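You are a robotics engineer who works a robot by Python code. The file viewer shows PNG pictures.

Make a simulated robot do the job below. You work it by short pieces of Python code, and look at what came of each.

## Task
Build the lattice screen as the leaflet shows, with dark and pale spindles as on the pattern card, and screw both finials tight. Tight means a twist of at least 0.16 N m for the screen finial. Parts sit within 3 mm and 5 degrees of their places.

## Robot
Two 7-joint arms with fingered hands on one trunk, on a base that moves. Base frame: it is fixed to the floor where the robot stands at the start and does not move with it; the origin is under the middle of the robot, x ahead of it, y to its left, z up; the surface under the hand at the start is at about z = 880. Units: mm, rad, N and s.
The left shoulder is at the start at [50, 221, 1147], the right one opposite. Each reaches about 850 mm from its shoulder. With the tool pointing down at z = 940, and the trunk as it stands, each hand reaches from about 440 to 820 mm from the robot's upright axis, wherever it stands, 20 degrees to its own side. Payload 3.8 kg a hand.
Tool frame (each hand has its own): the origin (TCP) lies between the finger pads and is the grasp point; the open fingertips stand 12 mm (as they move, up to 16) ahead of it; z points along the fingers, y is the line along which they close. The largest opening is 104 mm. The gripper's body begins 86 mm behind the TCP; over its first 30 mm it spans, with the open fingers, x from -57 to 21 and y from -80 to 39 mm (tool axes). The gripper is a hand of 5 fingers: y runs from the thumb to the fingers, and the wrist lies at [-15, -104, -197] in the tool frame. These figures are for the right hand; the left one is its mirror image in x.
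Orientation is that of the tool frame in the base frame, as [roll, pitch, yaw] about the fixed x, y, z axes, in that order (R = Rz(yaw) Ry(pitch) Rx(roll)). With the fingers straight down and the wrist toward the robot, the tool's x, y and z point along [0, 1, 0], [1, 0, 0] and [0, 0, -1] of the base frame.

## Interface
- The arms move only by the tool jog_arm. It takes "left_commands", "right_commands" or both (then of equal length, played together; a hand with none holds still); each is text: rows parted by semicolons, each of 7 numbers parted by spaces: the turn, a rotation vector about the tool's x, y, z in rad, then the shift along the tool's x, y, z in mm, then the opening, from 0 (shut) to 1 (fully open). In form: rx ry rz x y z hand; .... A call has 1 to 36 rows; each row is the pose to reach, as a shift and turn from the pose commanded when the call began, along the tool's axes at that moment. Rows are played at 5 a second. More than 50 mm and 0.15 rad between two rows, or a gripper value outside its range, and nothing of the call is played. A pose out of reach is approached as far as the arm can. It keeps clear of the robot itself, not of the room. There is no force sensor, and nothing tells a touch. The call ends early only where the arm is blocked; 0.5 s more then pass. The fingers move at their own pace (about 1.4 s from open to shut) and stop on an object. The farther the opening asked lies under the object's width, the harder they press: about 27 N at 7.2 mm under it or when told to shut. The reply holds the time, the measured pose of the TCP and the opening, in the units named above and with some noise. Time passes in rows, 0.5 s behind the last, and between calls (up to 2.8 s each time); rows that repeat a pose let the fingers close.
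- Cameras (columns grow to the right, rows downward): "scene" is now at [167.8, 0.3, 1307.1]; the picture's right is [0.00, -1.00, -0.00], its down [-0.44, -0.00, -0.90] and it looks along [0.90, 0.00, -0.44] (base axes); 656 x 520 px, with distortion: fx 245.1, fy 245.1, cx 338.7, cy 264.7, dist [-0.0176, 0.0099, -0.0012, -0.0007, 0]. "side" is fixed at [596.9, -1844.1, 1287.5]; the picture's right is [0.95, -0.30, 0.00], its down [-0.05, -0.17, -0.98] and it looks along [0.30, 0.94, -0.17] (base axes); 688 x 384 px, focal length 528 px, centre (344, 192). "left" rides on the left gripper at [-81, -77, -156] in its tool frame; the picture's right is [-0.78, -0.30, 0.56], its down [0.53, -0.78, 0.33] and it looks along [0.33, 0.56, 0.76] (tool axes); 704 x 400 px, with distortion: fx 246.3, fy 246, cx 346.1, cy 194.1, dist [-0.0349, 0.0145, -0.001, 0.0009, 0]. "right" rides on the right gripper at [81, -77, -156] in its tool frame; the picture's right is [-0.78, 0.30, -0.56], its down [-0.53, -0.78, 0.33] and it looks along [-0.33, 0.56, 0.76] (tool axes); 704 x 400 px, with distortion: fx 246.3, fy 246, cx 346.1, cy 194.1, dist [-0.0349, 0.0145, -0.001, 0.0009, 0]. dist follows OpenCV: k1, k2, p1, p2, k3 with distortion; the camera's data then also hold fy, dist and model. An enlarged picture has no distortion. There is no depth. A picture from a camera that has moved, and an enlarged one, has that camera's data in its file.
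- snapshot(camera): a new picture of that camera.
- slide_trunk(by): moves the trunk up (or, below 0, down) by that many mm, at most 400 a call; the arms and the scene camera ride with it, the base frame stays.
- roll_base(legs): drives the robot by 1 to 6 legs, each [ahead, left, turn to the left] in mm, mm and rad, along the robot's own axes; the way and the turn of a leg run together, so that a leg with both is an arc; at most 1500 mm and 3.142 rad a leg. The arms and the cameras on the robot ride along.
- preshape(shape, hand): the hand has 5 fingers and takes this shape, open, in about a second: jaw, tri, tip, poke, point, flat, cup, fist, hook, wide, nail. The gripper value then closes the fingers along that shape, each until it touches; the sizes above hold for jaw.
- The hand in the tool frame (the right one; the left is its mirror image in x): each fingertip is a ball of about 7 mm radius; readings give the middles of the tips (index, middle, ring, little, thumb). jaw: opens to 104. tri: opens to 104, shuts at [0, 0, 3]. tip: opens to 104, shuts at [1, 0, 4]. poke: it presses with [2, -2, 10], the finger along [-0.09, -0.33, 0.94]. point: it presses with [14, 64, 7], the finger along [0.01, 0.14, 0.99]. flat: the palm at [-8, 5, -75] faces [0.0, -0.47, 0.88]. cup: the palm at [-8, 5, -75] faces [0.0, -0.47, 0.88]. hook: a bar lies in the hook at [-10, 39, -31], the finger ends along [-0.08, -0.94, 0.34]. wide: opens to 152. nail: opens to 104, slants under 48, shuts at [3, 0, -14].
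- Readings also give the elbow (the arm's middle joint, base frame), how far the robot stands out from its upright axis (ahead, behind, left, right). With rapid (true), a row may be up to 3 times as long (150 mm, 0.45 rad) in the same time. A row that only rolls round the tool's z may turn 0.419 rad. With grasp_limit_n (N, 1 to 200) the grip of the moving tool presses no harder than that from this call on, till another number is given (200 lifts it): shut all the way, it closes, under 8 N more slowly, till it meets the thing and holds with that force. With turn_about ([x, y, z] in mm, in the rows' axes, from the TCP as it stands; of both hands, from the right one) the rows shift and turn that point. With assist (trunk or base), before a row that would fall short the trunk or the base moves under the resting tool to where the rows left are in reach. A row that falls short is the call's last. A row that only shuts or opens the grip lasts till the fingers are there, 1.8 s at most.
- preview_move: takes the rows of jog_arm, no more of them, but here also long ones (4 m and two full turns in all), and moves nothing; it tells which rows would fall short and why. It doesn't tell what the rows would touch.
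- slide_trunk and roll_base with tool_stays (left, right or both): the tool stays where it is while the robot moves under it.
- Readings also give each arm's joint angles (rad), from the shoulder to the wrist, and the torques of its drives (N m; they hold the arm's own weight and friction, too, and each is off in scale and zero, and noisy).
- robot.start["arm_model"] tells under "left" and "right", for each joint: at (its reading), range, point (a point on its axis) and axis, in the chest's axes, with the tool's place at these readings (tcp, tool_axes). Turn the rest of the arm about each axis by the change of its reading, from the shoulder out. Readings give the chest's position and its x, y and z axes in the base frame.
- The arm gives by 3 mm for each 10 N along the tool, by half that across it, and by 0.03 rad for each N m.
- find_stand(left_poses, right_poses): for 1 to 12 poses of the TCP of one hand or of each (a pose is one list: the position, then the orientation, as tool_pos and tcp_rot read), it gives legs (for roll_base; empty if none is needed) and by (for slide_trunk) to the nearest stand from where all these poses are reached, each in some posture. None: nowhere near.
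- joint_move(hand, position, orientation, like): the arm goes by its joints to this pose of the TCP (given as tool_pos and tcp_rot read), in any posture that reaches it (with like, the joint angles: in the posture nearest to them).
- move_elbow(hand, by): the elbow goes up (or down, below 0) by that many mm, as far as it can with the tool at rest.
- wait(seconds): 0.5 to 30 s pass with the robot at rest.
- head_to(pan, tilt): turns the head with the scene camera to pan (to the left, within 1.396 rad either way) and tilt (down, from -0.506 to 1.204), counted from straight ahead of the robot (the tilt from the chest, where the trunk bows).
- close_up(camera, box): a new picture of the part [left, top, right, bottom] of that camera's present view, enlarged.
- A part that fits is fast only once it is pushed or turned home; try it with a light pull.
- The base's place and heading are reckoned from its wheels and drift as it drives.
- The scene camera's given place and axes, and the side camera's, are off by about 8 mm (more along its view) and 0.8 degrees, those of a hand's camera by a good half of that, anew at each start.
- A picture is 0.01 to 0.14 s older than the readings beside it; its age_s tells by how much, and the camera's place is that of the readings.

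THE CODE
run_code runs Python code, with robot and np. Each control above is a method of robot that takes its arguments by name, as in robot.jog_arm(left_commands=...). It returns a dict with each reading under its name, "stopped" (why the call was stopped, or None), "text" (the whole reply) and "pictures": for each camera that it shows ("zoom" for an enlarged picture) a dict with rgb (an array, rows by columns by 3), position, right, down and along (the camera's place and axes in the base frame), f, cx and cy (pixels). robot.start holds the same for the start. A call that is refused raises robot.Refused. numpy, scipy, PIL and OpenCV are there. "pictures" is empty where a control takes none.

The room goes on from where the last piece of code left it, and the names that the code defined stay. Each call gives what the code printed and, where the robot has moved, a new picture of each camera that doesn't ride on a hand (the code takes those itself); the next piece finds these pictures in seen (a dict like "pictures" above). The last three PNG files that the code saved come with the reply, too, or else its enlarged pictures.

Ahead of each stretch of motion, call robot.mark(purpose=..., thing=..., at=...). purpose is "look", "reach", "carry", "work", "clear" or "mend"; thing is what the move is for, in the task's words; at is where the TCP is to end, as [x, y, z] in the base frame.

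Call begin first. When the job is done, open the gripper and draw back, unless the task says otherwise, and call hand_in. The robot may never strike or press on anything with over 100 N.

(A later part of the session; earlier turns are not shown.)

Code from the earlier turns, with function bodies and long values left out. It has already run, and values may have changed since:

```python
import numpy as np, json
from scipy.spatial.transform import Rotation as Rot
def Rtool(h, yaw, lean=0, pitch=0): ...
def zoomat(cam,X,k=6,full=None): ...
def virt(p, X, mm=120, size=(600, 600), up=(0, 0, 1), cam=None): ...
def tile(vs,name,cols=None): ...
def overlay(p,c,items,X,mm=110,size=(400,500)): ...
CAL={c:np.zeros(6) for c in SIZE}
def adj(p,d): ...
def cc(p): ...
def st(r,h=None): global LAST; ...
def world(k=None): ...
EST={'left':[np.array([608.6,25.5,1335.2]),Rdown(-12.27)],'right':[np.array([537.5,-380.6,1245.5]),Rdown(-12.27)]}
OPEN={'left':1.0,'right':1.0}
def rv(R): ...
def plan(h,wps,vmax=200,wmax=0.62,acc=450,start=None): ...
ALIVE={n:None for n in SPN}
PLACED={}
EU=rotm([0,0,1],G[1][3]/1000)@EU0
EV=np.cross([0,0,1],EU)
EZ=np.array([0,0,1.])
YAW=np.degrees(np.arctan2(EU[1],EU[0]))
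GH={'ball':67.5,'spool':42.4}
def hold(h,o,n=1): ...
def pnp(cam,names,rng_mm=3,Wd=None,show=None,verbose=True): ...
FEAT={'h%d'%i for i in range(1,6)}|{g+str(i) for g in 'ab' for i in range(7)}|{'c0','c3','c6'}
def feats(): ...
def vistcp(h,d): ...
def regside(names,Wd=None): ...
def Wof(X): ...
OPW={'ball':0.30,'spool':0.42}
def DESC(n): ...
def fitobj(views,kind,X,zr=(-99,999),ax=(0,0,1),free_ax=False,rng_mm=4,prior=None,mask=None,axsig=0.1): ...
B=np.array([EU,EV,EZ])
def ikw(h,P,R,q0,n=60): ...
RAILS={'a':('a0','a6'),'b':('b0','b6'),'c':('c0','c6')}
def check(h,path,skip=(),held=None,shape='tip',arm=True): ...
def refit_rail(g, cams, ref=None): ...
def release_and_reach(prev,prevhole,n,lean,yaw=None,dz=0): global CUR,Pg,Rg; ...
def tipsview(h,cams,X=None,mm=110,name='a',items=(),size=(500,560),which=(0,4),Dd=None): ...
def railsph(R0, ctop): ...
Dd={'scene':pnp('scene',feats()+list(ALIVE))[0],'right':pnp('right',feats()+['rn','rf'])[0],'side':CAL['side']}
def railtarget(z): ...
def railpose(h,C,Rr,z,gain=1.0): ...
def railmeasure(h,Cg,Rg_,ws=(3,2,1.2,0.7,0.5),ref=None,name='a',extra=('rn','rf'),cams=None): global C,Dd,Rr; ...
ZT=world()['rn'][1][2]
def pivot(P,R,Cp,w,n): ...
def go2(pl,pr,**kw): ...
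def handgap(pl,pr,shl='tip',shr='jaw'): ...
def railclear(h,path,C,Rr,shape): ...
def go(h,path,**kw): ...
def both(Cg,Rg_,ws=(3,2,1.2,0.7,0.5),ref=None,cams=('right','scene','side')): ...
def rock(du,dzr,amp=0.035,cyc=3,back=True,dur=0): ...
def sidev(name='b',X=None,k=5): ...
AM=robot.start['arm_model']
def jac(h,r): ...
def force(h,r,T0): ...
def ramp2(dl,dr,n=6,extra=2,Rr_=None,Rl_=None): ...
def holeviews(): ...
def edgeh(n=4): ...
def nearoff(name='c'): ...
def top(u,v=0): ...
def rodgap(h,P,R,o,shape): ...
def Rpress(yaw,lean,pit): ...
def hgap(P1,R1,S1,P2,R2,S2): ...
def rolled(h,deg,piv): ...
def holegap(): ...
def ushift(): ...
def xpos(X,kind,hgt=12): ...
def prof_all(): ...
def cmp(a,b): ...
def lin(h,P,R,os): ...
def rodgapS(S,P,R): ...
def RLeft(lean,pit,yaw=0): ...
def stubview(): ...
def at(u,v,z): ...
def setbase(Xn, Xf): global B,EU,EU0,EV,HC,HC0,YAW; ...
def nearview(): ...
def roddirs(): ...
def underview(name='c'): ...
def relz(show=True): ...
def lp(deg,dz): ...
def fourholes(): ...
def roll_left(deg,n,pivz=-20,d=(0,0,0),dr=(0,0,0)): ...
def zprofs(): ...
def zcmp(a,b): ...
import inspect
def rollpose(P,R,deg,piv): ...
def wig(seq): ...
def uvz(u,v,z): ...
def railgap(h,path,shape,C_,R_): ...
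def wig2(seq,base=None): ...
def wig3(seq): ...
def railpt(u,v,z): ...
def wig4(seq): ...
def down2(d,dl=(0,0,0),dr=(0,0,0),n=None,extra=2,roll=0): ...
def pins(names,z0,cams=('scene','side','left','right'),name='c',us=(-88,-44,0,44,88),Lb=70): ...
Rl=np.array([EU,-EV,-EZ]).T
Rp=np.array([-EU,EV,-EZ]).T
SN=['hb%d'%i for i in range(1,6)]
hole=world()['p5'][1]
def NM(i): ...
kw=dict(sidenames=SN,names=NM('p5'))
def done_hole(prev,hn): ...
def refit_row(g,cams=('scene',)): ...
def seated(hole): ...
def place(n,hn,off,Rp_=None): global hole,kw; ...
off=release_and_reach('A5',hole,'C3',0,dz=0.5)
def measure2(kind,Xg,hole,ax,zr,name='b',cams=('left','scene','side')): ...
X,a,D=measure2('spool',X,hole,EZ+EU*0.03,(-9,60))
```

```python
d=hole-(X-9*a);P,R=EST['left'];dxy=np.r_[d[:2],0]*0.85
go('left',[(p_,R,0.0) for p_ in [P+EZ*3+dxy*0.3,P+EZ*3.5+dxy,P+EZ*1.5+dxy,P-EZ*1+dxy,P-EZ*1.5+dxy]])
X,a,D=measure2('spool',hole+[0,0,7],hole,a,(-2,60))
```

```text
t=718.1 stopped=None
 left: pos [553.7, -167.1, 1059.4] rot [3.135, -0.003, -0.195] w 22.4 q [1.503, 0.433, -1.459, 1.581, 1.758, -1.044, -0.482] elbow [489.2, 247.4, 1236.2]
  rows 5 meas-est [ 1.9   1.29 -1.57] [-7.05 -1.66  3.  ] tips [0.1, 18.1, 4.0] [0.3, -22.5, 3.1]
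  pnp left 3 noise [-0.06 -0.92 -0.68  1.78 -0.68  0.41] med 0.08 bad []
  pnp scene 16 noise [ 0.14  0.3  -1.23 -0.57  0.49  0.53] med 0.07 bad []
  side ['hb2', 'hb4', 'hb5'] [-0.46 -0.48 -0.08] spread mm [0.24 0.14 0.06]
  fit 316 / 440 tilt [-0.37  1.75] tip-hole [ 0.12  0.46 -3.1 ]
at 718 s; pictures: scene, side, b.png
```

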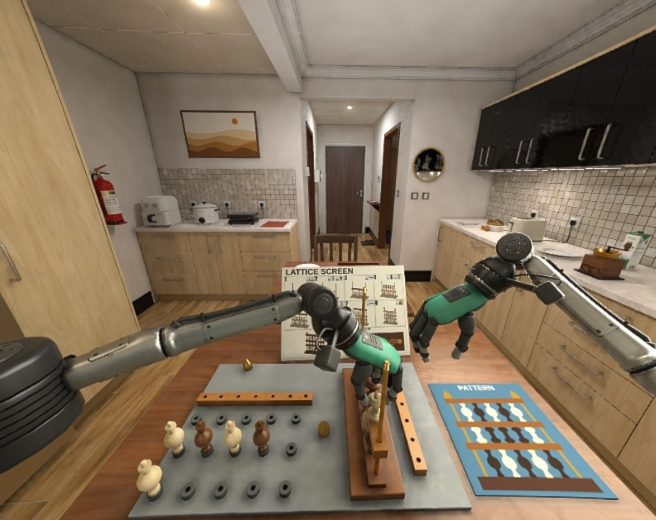

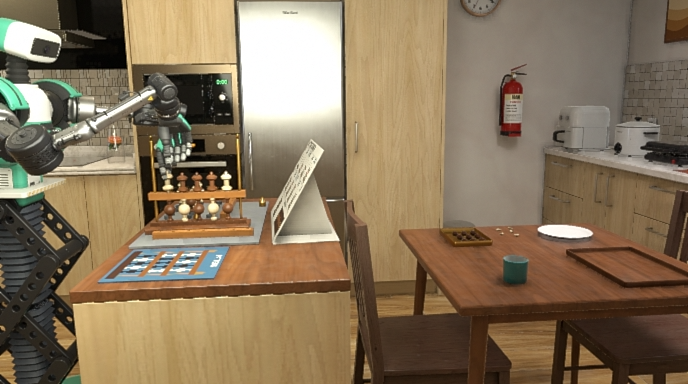

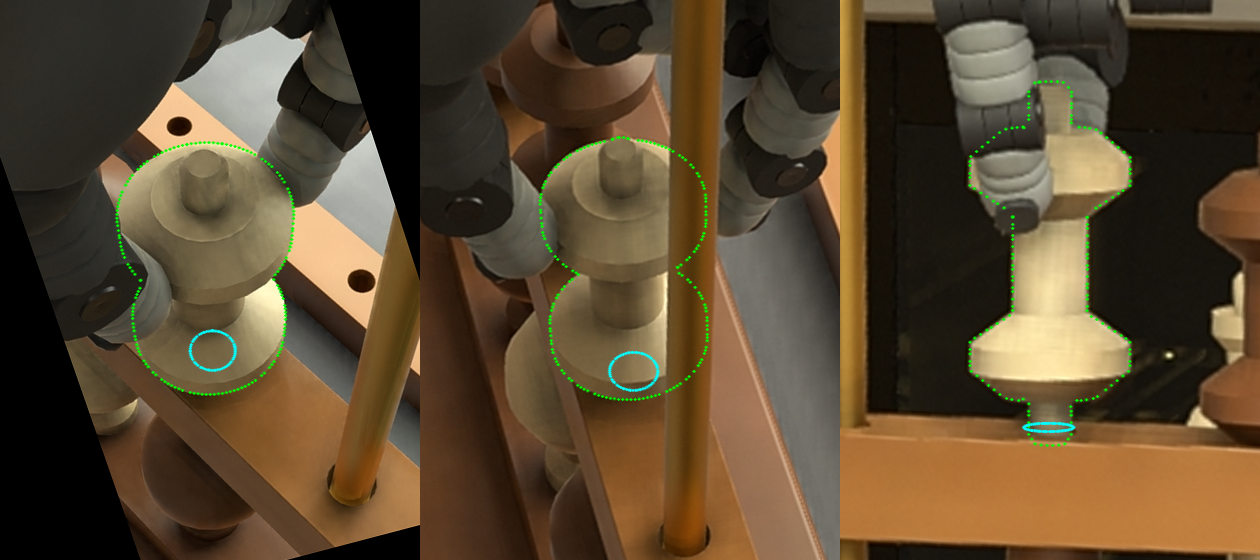

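```python
def seat2(kind,hole,press=0.8):
    global X,a,D
    d=hole-(X-9*a);P,R=EST['left'];tp=-np.r_[a[:2],0]*(GH[kind]+9)+np.r_[d[:2],0];tp=tp*min(1,2.5/max(np.linalg.norm(tp),1e-6))*0.6
    go('left',plan('left',[dict(P=P+tp+[0,0,d[2]-8.6-press],v=25)]))
    X,a,D=measure2(kind,hole,hole,a*0.5+EZ*0.5,(1,80),name='c');return seated(hole)
ok=seat2('spool',hole)
```

```text
t=718.8 stopped=None
 left: pos [552.6, -169.7, 1057.2] rot [3.135, -0.003, -0.195] w 22.4 q [1.494, 0.428, -1.463, 1.574, 1.751, -1.037, -0.483] elbow [487.8, 246.1, 1236.0]
  rows 2 meas-est [ 0.92 -0.09  2.53] [-7.05 -1.66  3.  ] tips [0.1, 18.1, 4.0] [0.3, -22.5, 3.1]
  pnp left 3 noise [ 0.32 -1.01 -1.03  1.15  0.07 -1.03] med 0.11 bad []
  pnp scene 16 noise [ 0.12  0.31 -1.28 -0.52  0.56  0.51] med 0.08 bad []
  side ['hb2', 'hb4', 'hb5'] [-0.44 -0.48 -0.08] spread mm [0.25 0.15 0.07]
  fit 319 / 418 tilt [-0.    1.67] tip-hole [ 0.16 -0.58 -8.72]
  seated True
at 719 s; pictures: scene, side, c.png
```

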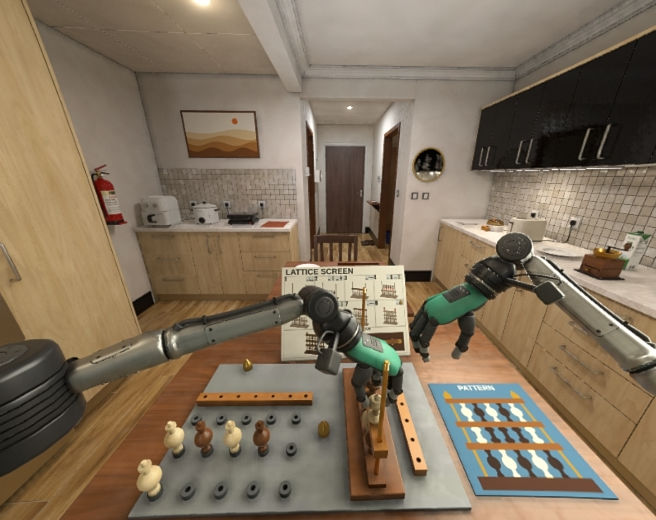

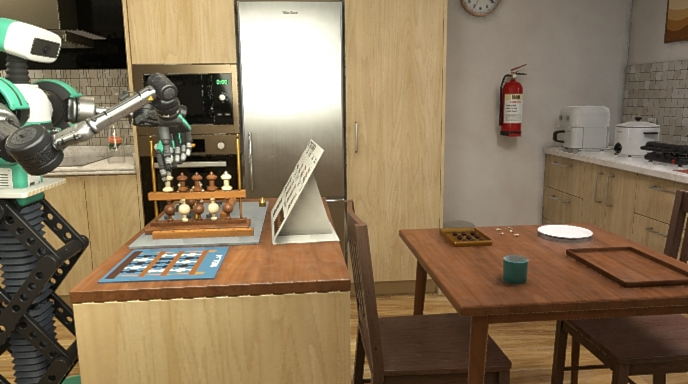

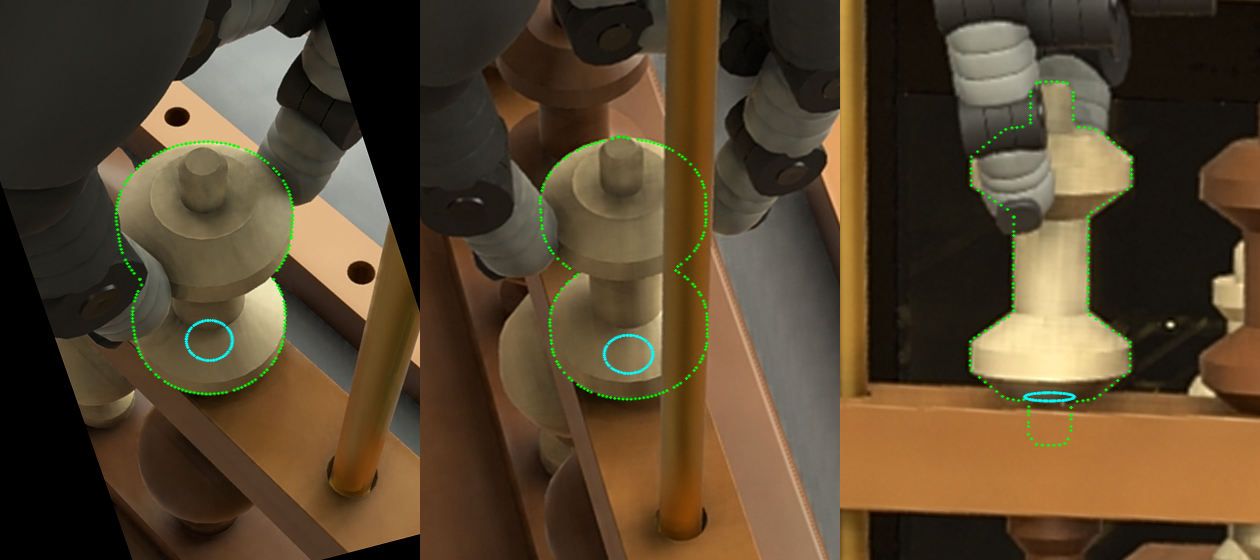

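```python
done_hole('C3','p1');PLACED['C3']=Wof(hole)
print(np.array(AM['left']['range']).round(2).tolist())
refit_rail('a',('scene','right'),ref=[f for f in feats() if f[0]!='a']+list(ALIVE))
ql=np.array([1.5,0.1,-1.3,0.8,1.8,-1.25,-0.95]);qr=np.array(LAST['right_joint angles'])
for u in(40,48):
    for z in(1070,1150,1200,1215,1250): print('L',u,z,ikw('left',uvz(u,-2.5,z),Rl,ql)[:3])
print('Lw',ikw('left',uvz(40,70,1250),Rl,ql)[:3])
for z in(1070,1200,1225): print('R',z,ikw('right',uvz(-72,0,z),Rp,qr)[:3])
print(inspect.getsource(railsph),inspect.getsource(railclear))
```

```text
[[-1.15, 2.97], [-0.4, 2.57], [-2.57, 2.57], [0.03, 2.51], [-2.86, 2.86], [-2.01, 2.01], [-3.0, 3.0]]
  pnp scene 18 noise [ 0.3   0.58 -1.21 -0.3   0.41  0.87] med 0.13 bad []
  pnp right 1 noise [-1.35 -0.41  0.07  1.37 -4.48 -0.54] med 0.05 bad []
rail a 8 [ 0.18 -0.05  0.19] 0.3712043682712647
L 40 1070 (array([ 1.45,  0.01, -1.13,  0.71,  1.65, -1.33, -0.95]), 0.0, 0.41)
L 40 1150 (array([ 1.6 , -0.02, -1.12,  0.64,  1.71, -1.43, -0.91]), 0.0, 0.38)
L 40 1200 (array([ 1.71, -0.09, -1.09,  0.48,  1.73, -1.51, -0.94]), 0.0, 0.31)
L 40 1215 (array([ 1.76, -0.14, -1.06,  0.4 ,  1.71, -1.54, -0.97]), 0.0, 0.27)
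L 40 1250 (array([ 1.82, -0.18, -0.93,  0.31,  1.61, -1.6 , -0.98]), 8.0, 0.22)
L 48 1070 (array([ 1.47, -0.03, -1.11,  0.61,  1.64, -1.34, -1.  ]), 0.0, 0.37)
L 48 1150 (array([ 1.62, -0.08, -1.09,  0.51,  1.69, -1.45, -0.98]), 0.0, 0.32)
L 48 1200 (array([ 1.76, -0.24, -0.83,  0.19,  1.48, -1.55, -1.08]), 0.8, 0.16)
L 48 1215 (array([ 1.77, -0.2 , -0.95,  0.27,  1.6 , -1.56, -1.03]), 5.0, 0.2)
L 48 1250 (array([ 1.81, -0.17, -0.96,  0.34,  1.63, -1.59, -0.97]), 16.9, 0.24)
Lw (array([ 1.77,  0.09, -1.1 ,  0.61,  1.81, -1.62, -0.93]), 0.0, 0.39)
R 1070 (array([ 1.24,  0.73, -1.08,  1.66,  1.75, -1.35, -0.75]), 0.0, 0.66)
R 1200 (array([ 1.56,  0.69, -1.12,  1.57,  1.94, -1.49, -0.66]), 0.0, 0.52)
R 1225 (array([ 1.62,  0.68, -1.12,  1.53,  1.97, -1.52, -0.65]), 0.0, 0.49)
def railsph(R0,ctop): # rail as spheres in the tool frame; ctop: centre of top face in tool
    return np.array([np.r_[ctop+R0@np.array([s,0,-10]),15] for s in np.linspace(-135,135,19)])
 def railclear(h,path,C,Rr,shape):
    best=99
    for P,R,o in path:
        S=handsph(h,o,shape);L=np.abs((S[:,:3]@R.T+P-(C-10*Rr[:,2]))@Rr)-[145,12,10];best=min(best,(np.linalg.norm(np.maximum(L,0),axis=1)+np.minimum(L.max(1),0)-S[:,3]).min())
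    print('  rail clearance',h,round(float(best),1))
at 719 s; pictures: 5200_zoom.png, 5201_zoom.png, 5202_zoom.png
```

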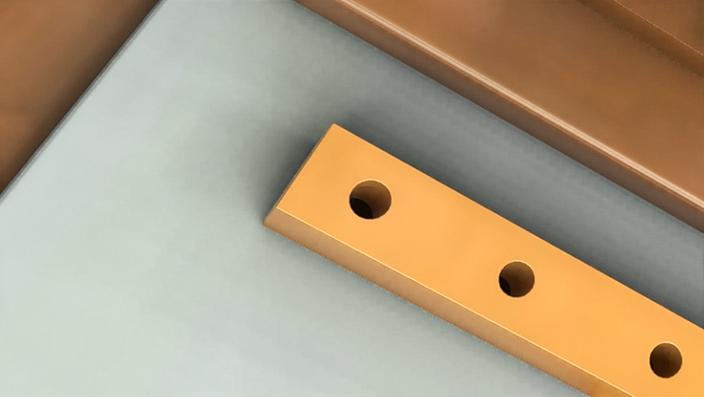

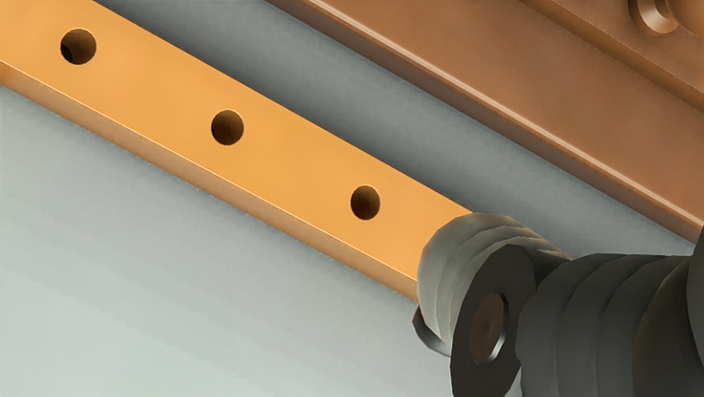

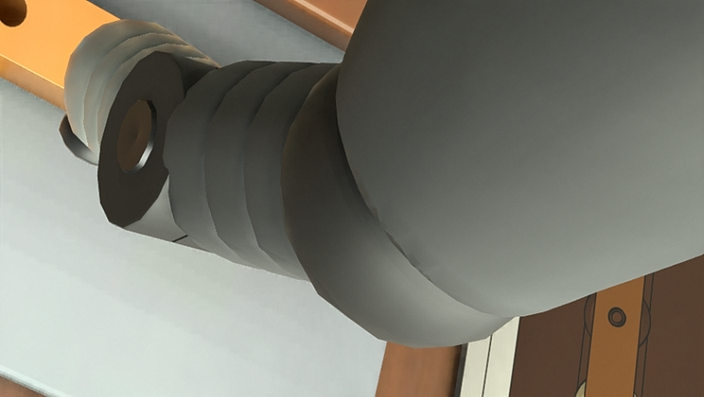

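```python
RLg=Rtool('left',YAW-90,8)
print([ikw('left',uvz(46,-2.5,z),RLg,ql)[0][3] for z in(1070,1200,1225)])
Wd=world();ea=Wd['a6'][1]-Wd['a0'][1];ea/=np.linalg.norm(ea);Ra=np.c_[ea,np.cross(EZ,ea),EZ];Ca=(Wd['a6'][1]+Wd['a0'][1])/2
RRg=np.c_[-ea,np.cross(EZ,ea),-EZ];PRg=Ca+Ra@[-70,1.0,-6.3]
EST['right'][0]=vistcp('right',pnp('right',feats())[0])[0]
pr=plan('right',[dict(P=PRg+EZ*70-EV*4,R=RRg,o=0.36,r=25),dict(P=PRg,v=80)])
P=EST['left'][0].copy();o=OPW['spool'];pre=hold('left',o,1);OPEN['left']=o
pl=plan('left',[dict(P=P+[0,0,40],v=110,r=10),dict(P=P+EV*70+[0,0,50],r=30),dict(P=uvz(-30,125,1135),R=RLg)])
c1=check('left',pl);RA=RAILS.pop('a');c2=check('right',pr,shape='jaw');RAILS['a']=RA;railclear('right',pr,Ca,Ra,'jaw');handgap(pl,pr)
if min(c1,c2)>1.5:
    robot.mark(purpose='clear',thing=DESC('C3'),at=[float(x) for x in P]);go('left',pre)
    robot.mark(purpose='reach',thing='second rail',at=[float(x) for x in PRg]);r=go2(pl,pr+[pr[-1]])
    r=robot.preshape(shape='jaw',hand='left');st(r);OPEN['left']=1.0
    d,_=pnp('right',feats());Pv,Rv=vistcp('right',d);T=np.array(LAST['right_fingertips'])
    print('vis-est',Pv-EST['right'][0],'tips in rail',[Ra.T@(Pv+Rv@t_-Ca) for t_ in T]);tipsview('right',['right','scene'],Dd={'right':d})
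```

```text
[np.float64(0.9261435588357964), np.float64(0.7764559475343095), np.float64(0.7042927720357899)]
  pnp right 5 noise [-1.51 -0.67  0.12  1.05 -4.29  0.38] med 0.04 bad []
  clear [('C3', (6.2, 0, 10)), ('rn', (11.1, 2, 9)), ('A5', (13.0, 0, 36)), ('A3', (36.1, 0, 36))] joint margin 0.7 ikerr 0.0 rows 8
  clear [('A4', (23.3, 8, 45)), ('C5', (24.5, 8, 25)), ('A3', (31.4, 5, 45)), ('A5', (32.4, 5, 25)), ('A2', (39.4, 8, 5))] joint margin 0.38 ikerr 0.0 rows 10
  boxes {'plate': (3.6, 9, 21), 'mat': (2.2, 9, 0)}
  rail clearance right 5.2
  hand gap (26.4, 1, (np.int64(39), np.int64(25)))
t=720.5 stopped=None
 left: pos [552.8, -169.8, 1056.9] rot [3.133, -0.003, -0.195] w 44.4 q [1.494, 0.428, -1.463, 1.574, 1.751, -1.037, -0.485] elbow [488.3, 242.4, 1235.8]
  rows 1 meas-est [ 1.12 -0.19  2.23] [-9.01 -1.26  3.  ] tips [0.3, 28.7, 4.5] [-0.6, -30.6, 2.5]
t=723.2 stopped=None
 left: pos [634.7, -56.2, 1134.9] rot [3.134, -0.142, -0.195] w 44.4 q [1.553, 0.691, -1.312, 1.581, 1.847, -1.204, -0.744] elbow [467.6, 319.8, 1259.6]
 right: pos [580.2, -264.8, 908.5] rot [3.132, 0.001, 2.933] w 37.4 q [0.773, 0.639, -0.731, 1.354, 1.501, -1.388, -1.206] elbow [245.7, -412.6, 1098.4]
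   left meas-est [-0.03  2.33 -0.1 ] [-7.84 -0.86  1.94] torques [16.28, -0.55, 8.67, 1.0, 0.42, 0.71, 0.01]
   right meas-est [1.48 1.75 5.21] [ 9.19 -2.92  0.83] torques [14.29, 4.49, 6.41, 4.46, 0.07, 0.49, -0.25]
t=724.1 stopped=None
 left: pos [634.5, -56.2, 1135.0] rot [3.134, -0.142, -0.195] w 93.8 q [1.553, 0.691, -1.312, 1.58, 1.847, -1.206, -0.744] elbow [467.6, 319.8, 1259.6]
 right: pos [580.0, -265.1, 908.6] rot [3.132, 0.002, 2.933] w 37.1 q [0.773, 0.639, -0.731, 1.354, 1.501, -1.388, -1.206] elbow [245.7, -412.6, 1098.4]
  pnp right 5 noise [-2.51 -0.87  0.4   0.97 -3.95  0.08] med 0.03 bad []
vis-est [0.27 0.73 2.32] tips in rail [array([-75.94,  27.99,  -7.34]), array([-58.64,  27.33,  -7.65]), array([-42.34,  27.72,  -3.25]), array([-26.44,  29.13,   9.96]), array([-69.63, -25.4 ,  -7.35])]
at 724 s; pictures: scene, side, a.png
```

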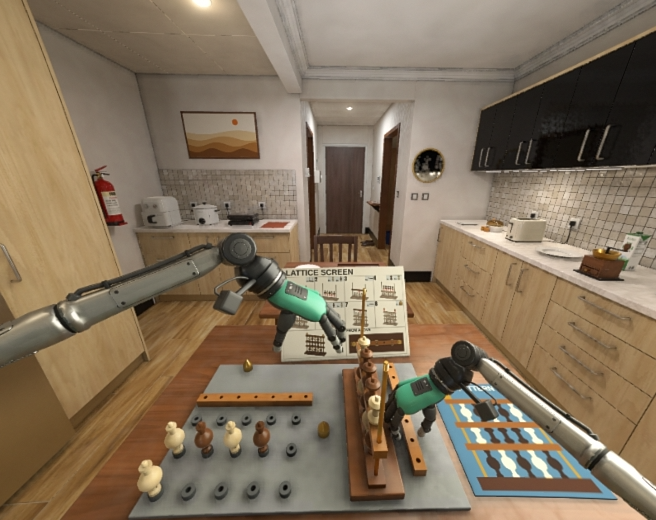

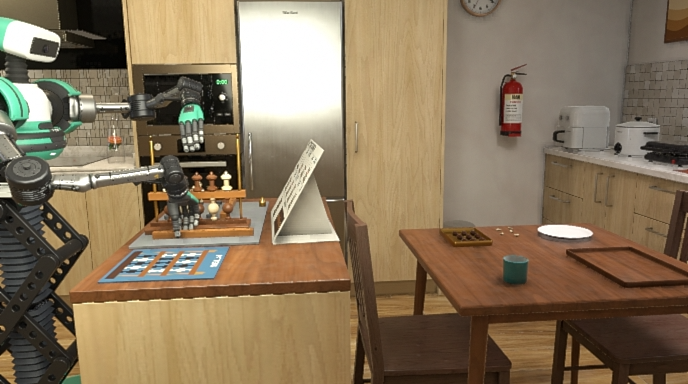

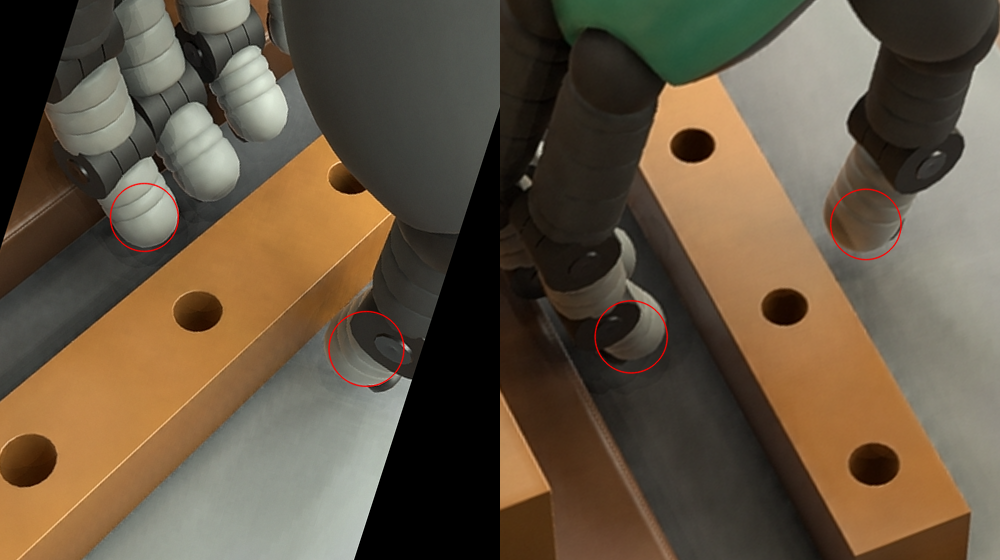

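```python
Pr,Rr_=EST['right'];EST['right'][0]=Pr=Pr+np.array([0.2,0.5,0.5])
pre=[(Pr-EZ*0.5,Rr_,0.29),(Pr-EZ*1.5,Rr_,0.22),(Pr-EZ*1.5,Rr_,0.1),(Pr-EZ*1.5,Rr_,0.1),(Pr-EZ*1.5,Rr_,0.1)];OPEN['right']=0.1
RAILS.pop('a');[FEAT.discard('a%d'%i) for i in range(7)]
Ph=uvz(-70,-62,1208)
pr=plan('right',[dict(P=Pr+EZ*25,v=50,r=10),dict(P=uvz(-62,-92,1150),R=Rp,r=40),dict(P=Ph,R=Rp)],vmax=170,start=(Pr-EZ*1.5,Rr_))
pl=plan('left',[dict(P=uvz(40,70,1236),R=RLg,o=0.42)],vmax=110)
pl=hold('left',1.0,len(pre)+len(pr)-len(pl))+pl
held=railsph(Rr_.T@Ra,Rr_.T@(Ca-Pr));c=check('right',pr[2:],shape='jaw',held=held);c2=check('left',pl,shape='jaw');handgap(pl,pre+pr,'jaw','jaw')
if c>3 and c2>3:
    robot.mark(purpose='carry',thing='second rail',at=[float(x) for x in uvz(-70,0,1073)])
    r=go2(pl,pre+pr+[pr[-1]],grasp_limit_n=200);print(r['right_fingertips'])
    P,R=EST['right'];C=P+R@(Rr_.T@(Ca-Pr+EZ*1.5));Rr=R@Rr_.T@Ra
    railmeasure('right',C,Rr,ws=(6,4,2,1.2,0.7,0.5),cams=['right','left','scene','side'])
```

```text
clear [('A4', (26.4, 0, 45)), ('C5', (27.4, 0, 25)), ('A3', (30.1, 2, 45)), ('A5', (30.3, 3, 25))] joint margin 0.45 ikerr 0.0 rows 11
  clear [] joint margin 0.54 ikerr 0.0 rows 18
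  hand gap (63.7, 17, (np.int64(5), np.int64(47)))
t=729.1 stopped=None
 left: pos [694.3, -122.4, 1237.9] rot [3.134, -0.142, -0.195] w 43.2 q [1.761, 0.276, -1.26, 0.944, 1.895, -1.412, -0.878] elbow [485.5, 202.4, 1320.3]
 right: pos [560.2, -232.8, 1206.7] rot [3.139, -0.002, 2.938] w 22.0 q [1.26, 0.611, -0.621, 1.543, 1.698, -1.813, -0.691] elbow [304.1, -420.6, 1203.3]
   left meas-est [1.76 3.83 1.9 ] [-7.84 -0.86  1.94] torques [18.33, 0.57, 6.75, 1.51, 0.52, 0.81, -0.01]
   right meas-est [ 1.48  1.21 -1.3 ] [ 2.94  1.44 -5.59] torques [19.1, 2.07, 8.49, 3.67, 0.51, 0.7, -0.23]
[[5.9, 18.7, 2.8], [-10.7, 19.6, 3.4], [-26.8, 18.0, -0.2], [-43.5, 16.8, -12.7], [1.2, -13.9, 1.0]]
  pnp right 13 noise [-0.9  -0.7  -0.1   0.99 -3.64  0.68] med 0.08 bad []
  pnp left 7 noise [-0.12 -1.   -0.64  0.64  0.39  0.39] med 0.13 bad [('rf', 0.9)]
  pnp scene 18 noise [-0.14  0.55 -1.09 -0.47  0.6   0.54] med 0.12 bad []
  rail 277 / 560 near hole-rod [ -2.18 -65.18  13.85] far [ -2.21 -69.43  12.75] roll deg -10.08
  vis-est [-0.17  1.04 -2.39] top centre in tool [-67.97  -2.42  -9.95] rail x in tool [-99.99  -1.35  -0.15]
at 729 s; pictures: scene, side, a.png
```

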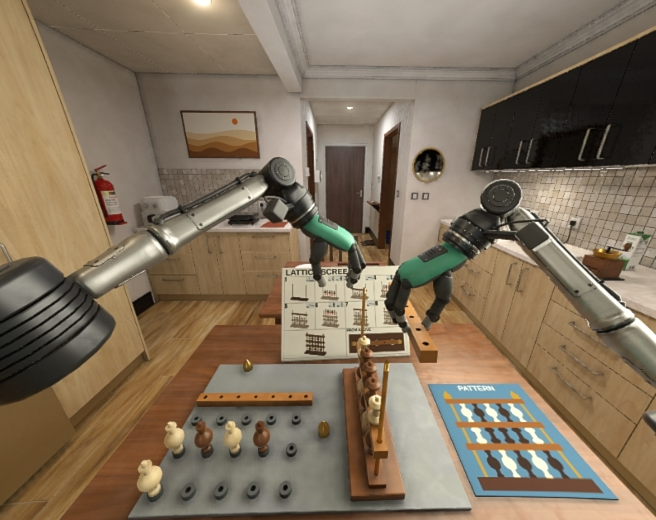

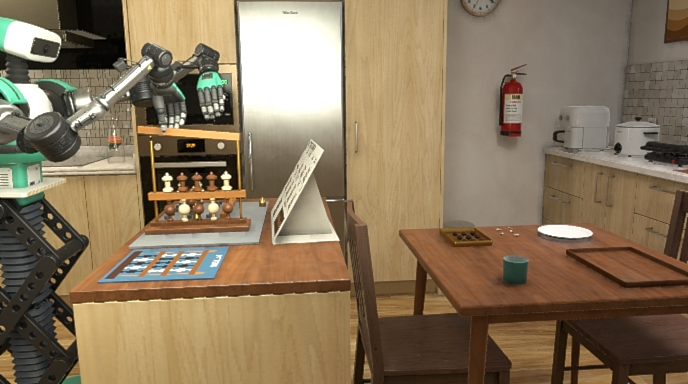

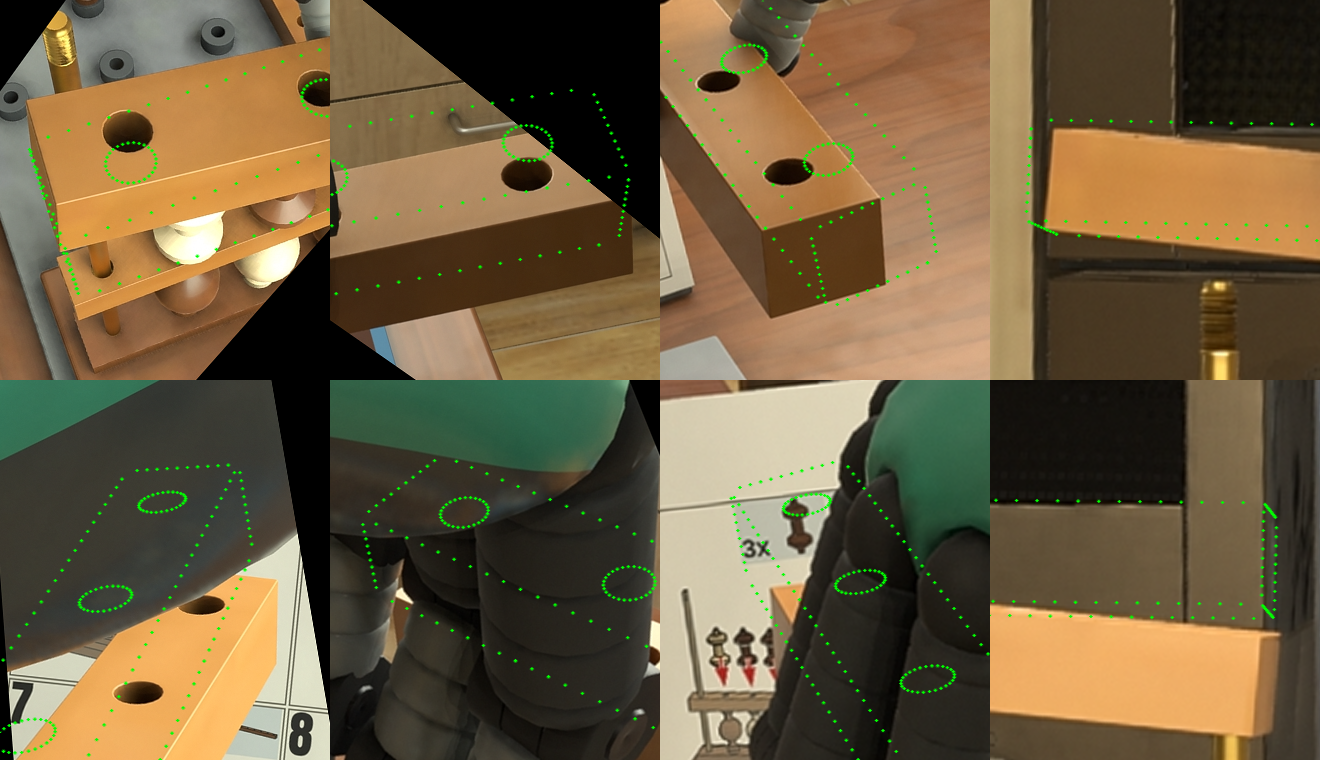

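```python
Rg_=Rot.from_rotvec(EV*np.radians(4.3)).as_matrix()@Rot.from_rotvec(-EU*np.radians(3)).as_matrix()@B.T
Cg=uvz(2,-61,ZT+20+2.5)
railmeasure('right',Cg,Rg_,ws=(5,3,2,1.2,0.7,0.5),cams=['right','left','scene','side'])
P,R=vistcp('right',Dd['right']);print([Rr.T@(P+R@t_-C) for t_ in np.array(LAST['right_fingertips'])])
z=zoomat('side',C,k=5);tile([virt(z,C,150,(1300,600),cam=cc(z))],'b')
```

```text
pnp right 13 noise [-0.9  -0.7  -0.1   0.98 -3.63  0.67] med 0.08 bad []
  pnp left 7 noise [-0.13 -0.99 -0.65  0.65  0.38  0.37] med 0.13 bad [('rf', 0.8)]
  pnp scene 18 noise [-0.14  0.54 -1.09 -0.48  0.59  0.54] med 0.12 bad []
  rail 426 / 784 near hole-rod [ -2.59 -63.32  12.55] far [ -3.65 -64.78 -10.6 ] roll deg -1.98
  vis-est [-0.18  1.04 -2.39] top centre in tool [-68.79  -1.98   2.15] rail x in tool [-99.64  -0.25   8.46]
[array([-74.42,  20.72,  -6.26]), array([-57.83,  21.63,  -5.42]), array([-42.08,  19.9 ,  -0.53]), array([-26.5 ,  18.27,  13.29]), array([-69.8 , -11.93,  -5.18])]
at 729 s; pictures: a.png, b.png
```

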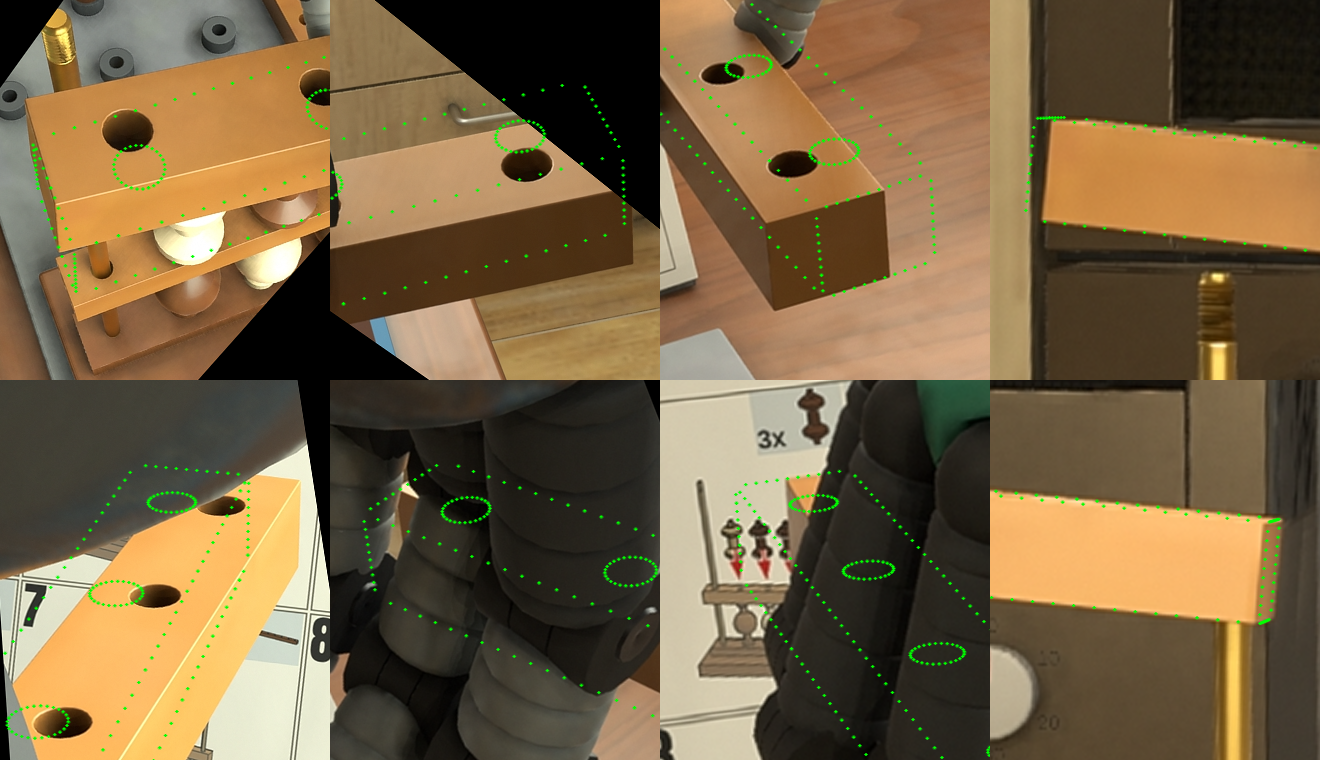

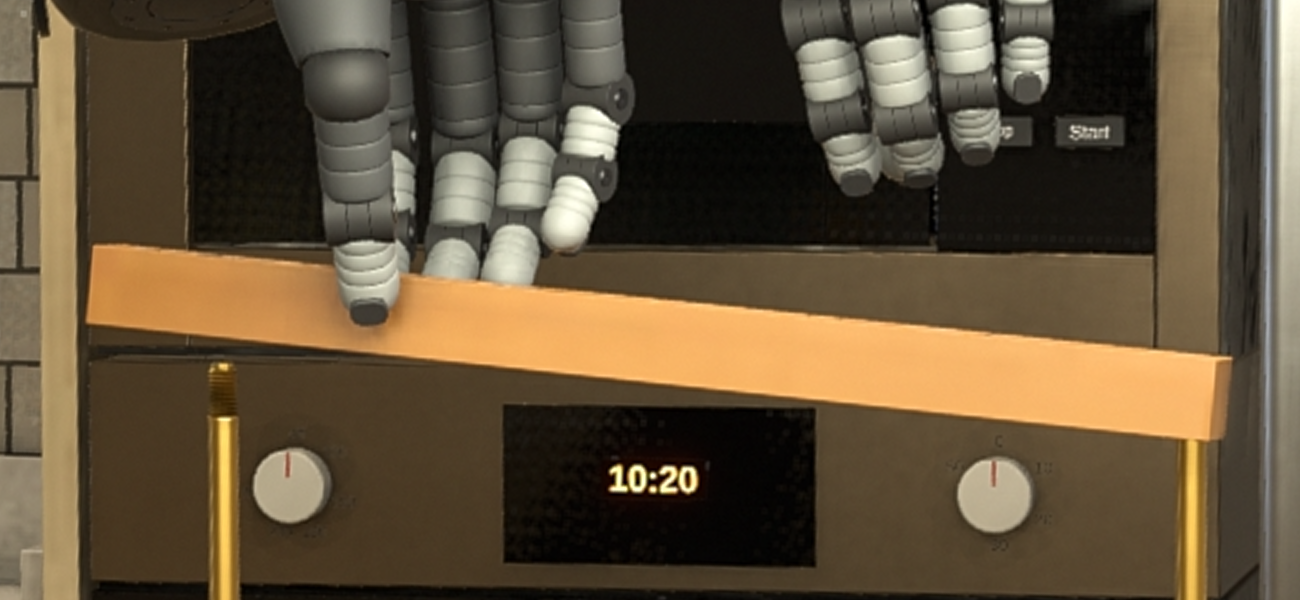

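```python
Rg_=Rot.from_rotvec(-EZ*np.radians(3.4)).as_matrix()@Rr;Cg=C+EU*0.5
railmeasure('right',Cg,Rg_,ws=(4,3,2,1.2,0.7,0.5),cams=['right','left','scene','side'])
P,R=vistcp('right',Dd['right']);print([Rr.T@(P+R@t_-C) for t_ in np.array(LAST['right_fingertips'])])
```

```text
pnp right 13 noise [-0.9  -0.69 -0.11  0.99 -3.64  0.67] med 0.08 bad []
  pnp left 7 noise [-0.1  -1.05 -0.6   0.56  0.41  0.48] med 0.13 bad [('rf', 1.3)]
  pnp scene 18 noise [-0.15  0.54 -1.09 -0.47  0.6   0.53] med 0.12 bad []
  rail 1152 / 1634 near hole-rod [ -1.7  -54.91  11.82] far [ -3.35 -74.25 -10.02] roll deg -2.36
  vis-est [-0.17  1.03 -2.38] top centre in tool [-69.33  -2.49   2.23] rail x in tool [-99.42  -7.24   7.96]
[array([-76.28,  15.93,  -6.02]), array([-59.8 ,  18.  ,  -5.22]), array([-43.96,  17.38,  -0.36]), array([-28.27,  16.84,  13.42]), array([-69.39, -16.31,  -4.97])]
at 729 s; pictures: a.png
```

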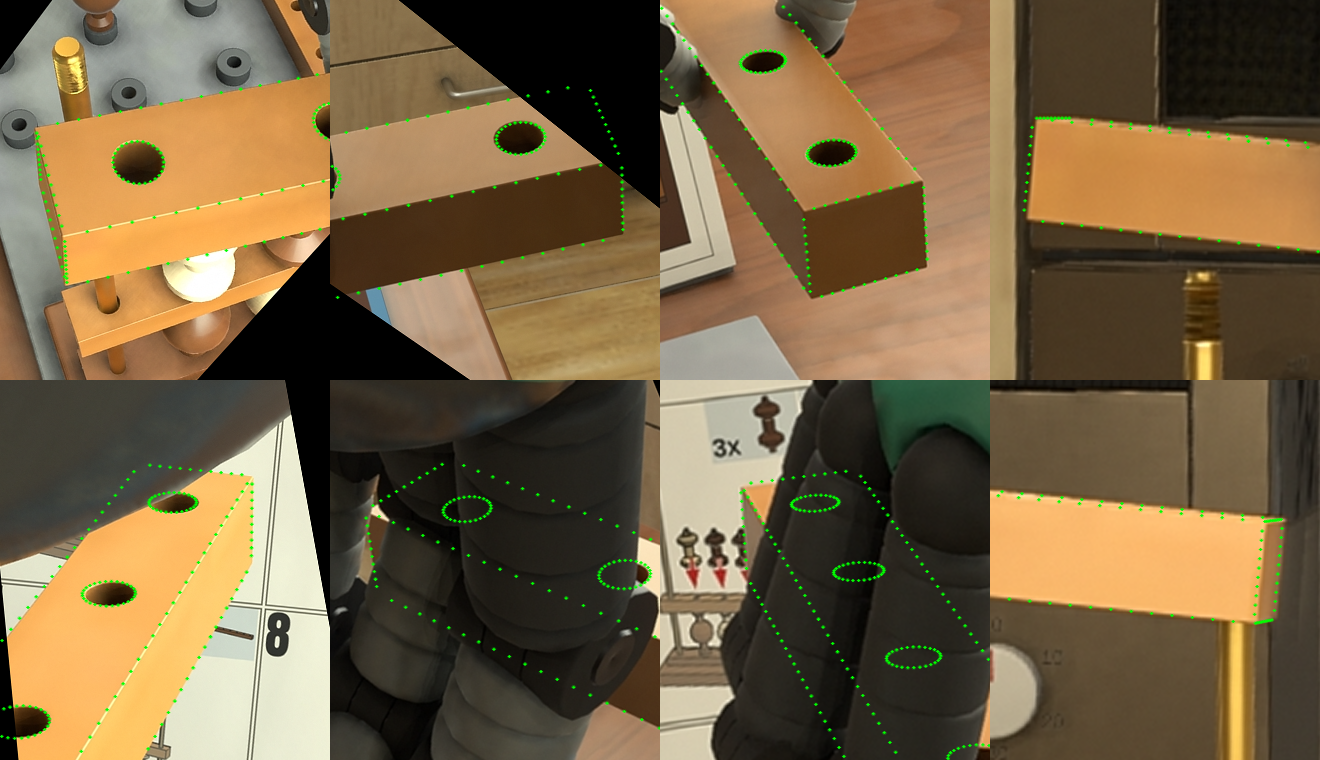

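```python
Pt,Rt=railpose('right',C,Rr,ZT+34);Pr,Rr_=EST['right'];print(Pt-Pr,np.degrees(rv(Rt@Rr_.T)))
pr=plan('right',[dict(P=Pr+(Pt-Pr)*[0.3,0.3,1.0]+EZ*3,R=Rt,r=12),dict(P=Pt,R=Rt)],vmax=80,wmax=0.25,acc=250)
EST['left'][0]=vistcp('left',Dd['left'])[0]
pl=plan('left',[dict(P=uvz(46,-2.5,1247),R=RLg,o=0.42)],vmax=70)
print(len(pr),len(pl));handgap(pl,pr,'jaw','jaw');print(ikw('right',Pt,Rt,np.array(LAST['right_joint angles']))[:3],ikw('left',pl[-1][0],RLg,np.array(LAST['left_joint angles']))[:3])
r=go2(pl,pr+[pr[-1]])
Ct,Rt_=railtarget(ZT+34);railmeasure('right',Ct,Rt_,ws=(5,3,2,1.2,0.7,0.5),cams=['right','left','scene','side'])
for h in('right','left'):
    P,R=vistcp(h,Dd[h]);print(h,[Rr.T@(P+R@t_-C) for t_ in np.array(LAST[h+'_fingertips'])])
```

```text
[12.19 57.41  7.16] [ 1.16 -5.31  4.24]
7 7
  hand gap (29.4, 6, (np.int64(9), np.int64(63)))
(array([ 1.55,  0.71, -1.07,  1.58,  1.95, -1.48, -0.76]), 0.0, 0.53) (array([ 1.77, -0.03, -1.11,  0.63,  1.72, -1.46, -0.9 ]), 0.0, 0.37)
t=731.1 stopped=None
 left: pos [685.3, -198.5, 1245.9] rot [3.134, -0.142, -0.195] w 43.4 q [1.813, -0.012, -1.244, 0.621, 1.855, -1.41, -0.915] elbow [466.3, 120.6, 1334.2]
 right: pos [573.6, -173.5, 1214.1] rot [3.107, 0.092, 3.013] w 21.9 q [1.274, 0.511, -0.648, 1.578, 1.648, -1.735, -0.702] elbow [327.4, -397.0, 1202.6]
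   left meas-est [ 1.14 -0.01 -1.1 ] [-7.84 -0.86  1.94] torques [18.41, 1.25, 5.08, 1.96, 0.57, 0.8, 0.03]
   right meas-est [ 2.69  3.1  -1.06] [-0.8  -3.72 -3.19] torques [19.45, 1.54, 8.67, 3.84, 0.4, 0.86, -0.18]
  pnp right 10 noise [-0.55 -0.12 -0.15 -0.83 -3.07  1.54] med 0.08 bad [('rf', 4.1)]
  pnp left 3 noise [ 0.1  -1.59  0.05  3.58  0.33 -2.93] med 0.1 bad []
  pnp scene 18 noise [ 0.19  0.57 -1.24 -0.29  0.71  0.59] med 0.12 bad []
  rail 802 / 1265 near hole-rod [ 0.95 -0.64 13.95] far [ 0.9   4.11 13.5 ] roll deg 0.12
  vis-est [ 0.57  1.31 -2.02] top centre in tool [-69.76  -1.28   3.36] rail x in tool [-99.46  -5.49   8.79]
right [array([-76.4 ,  15.99,  -5.6 ]), array([-59.89,  17.78,  -4.69]), array([-44.1 ,  16.89,   0.29]), array([-28.52,  16.1 ,  14.2 ]), array([-70.1 , -16.36,  -4.41])]
left [array([ 39.47, -34.04,  25.39]), array([ 57.11, -33.72,  27.86]), array([ 71.5 , -35.3 ,  33.83]), array([ 85.92, -37.69,  48.11]), array([45.85, 24.57, 26.16])]
at 731 s; pictures: scene, side, a.png
```

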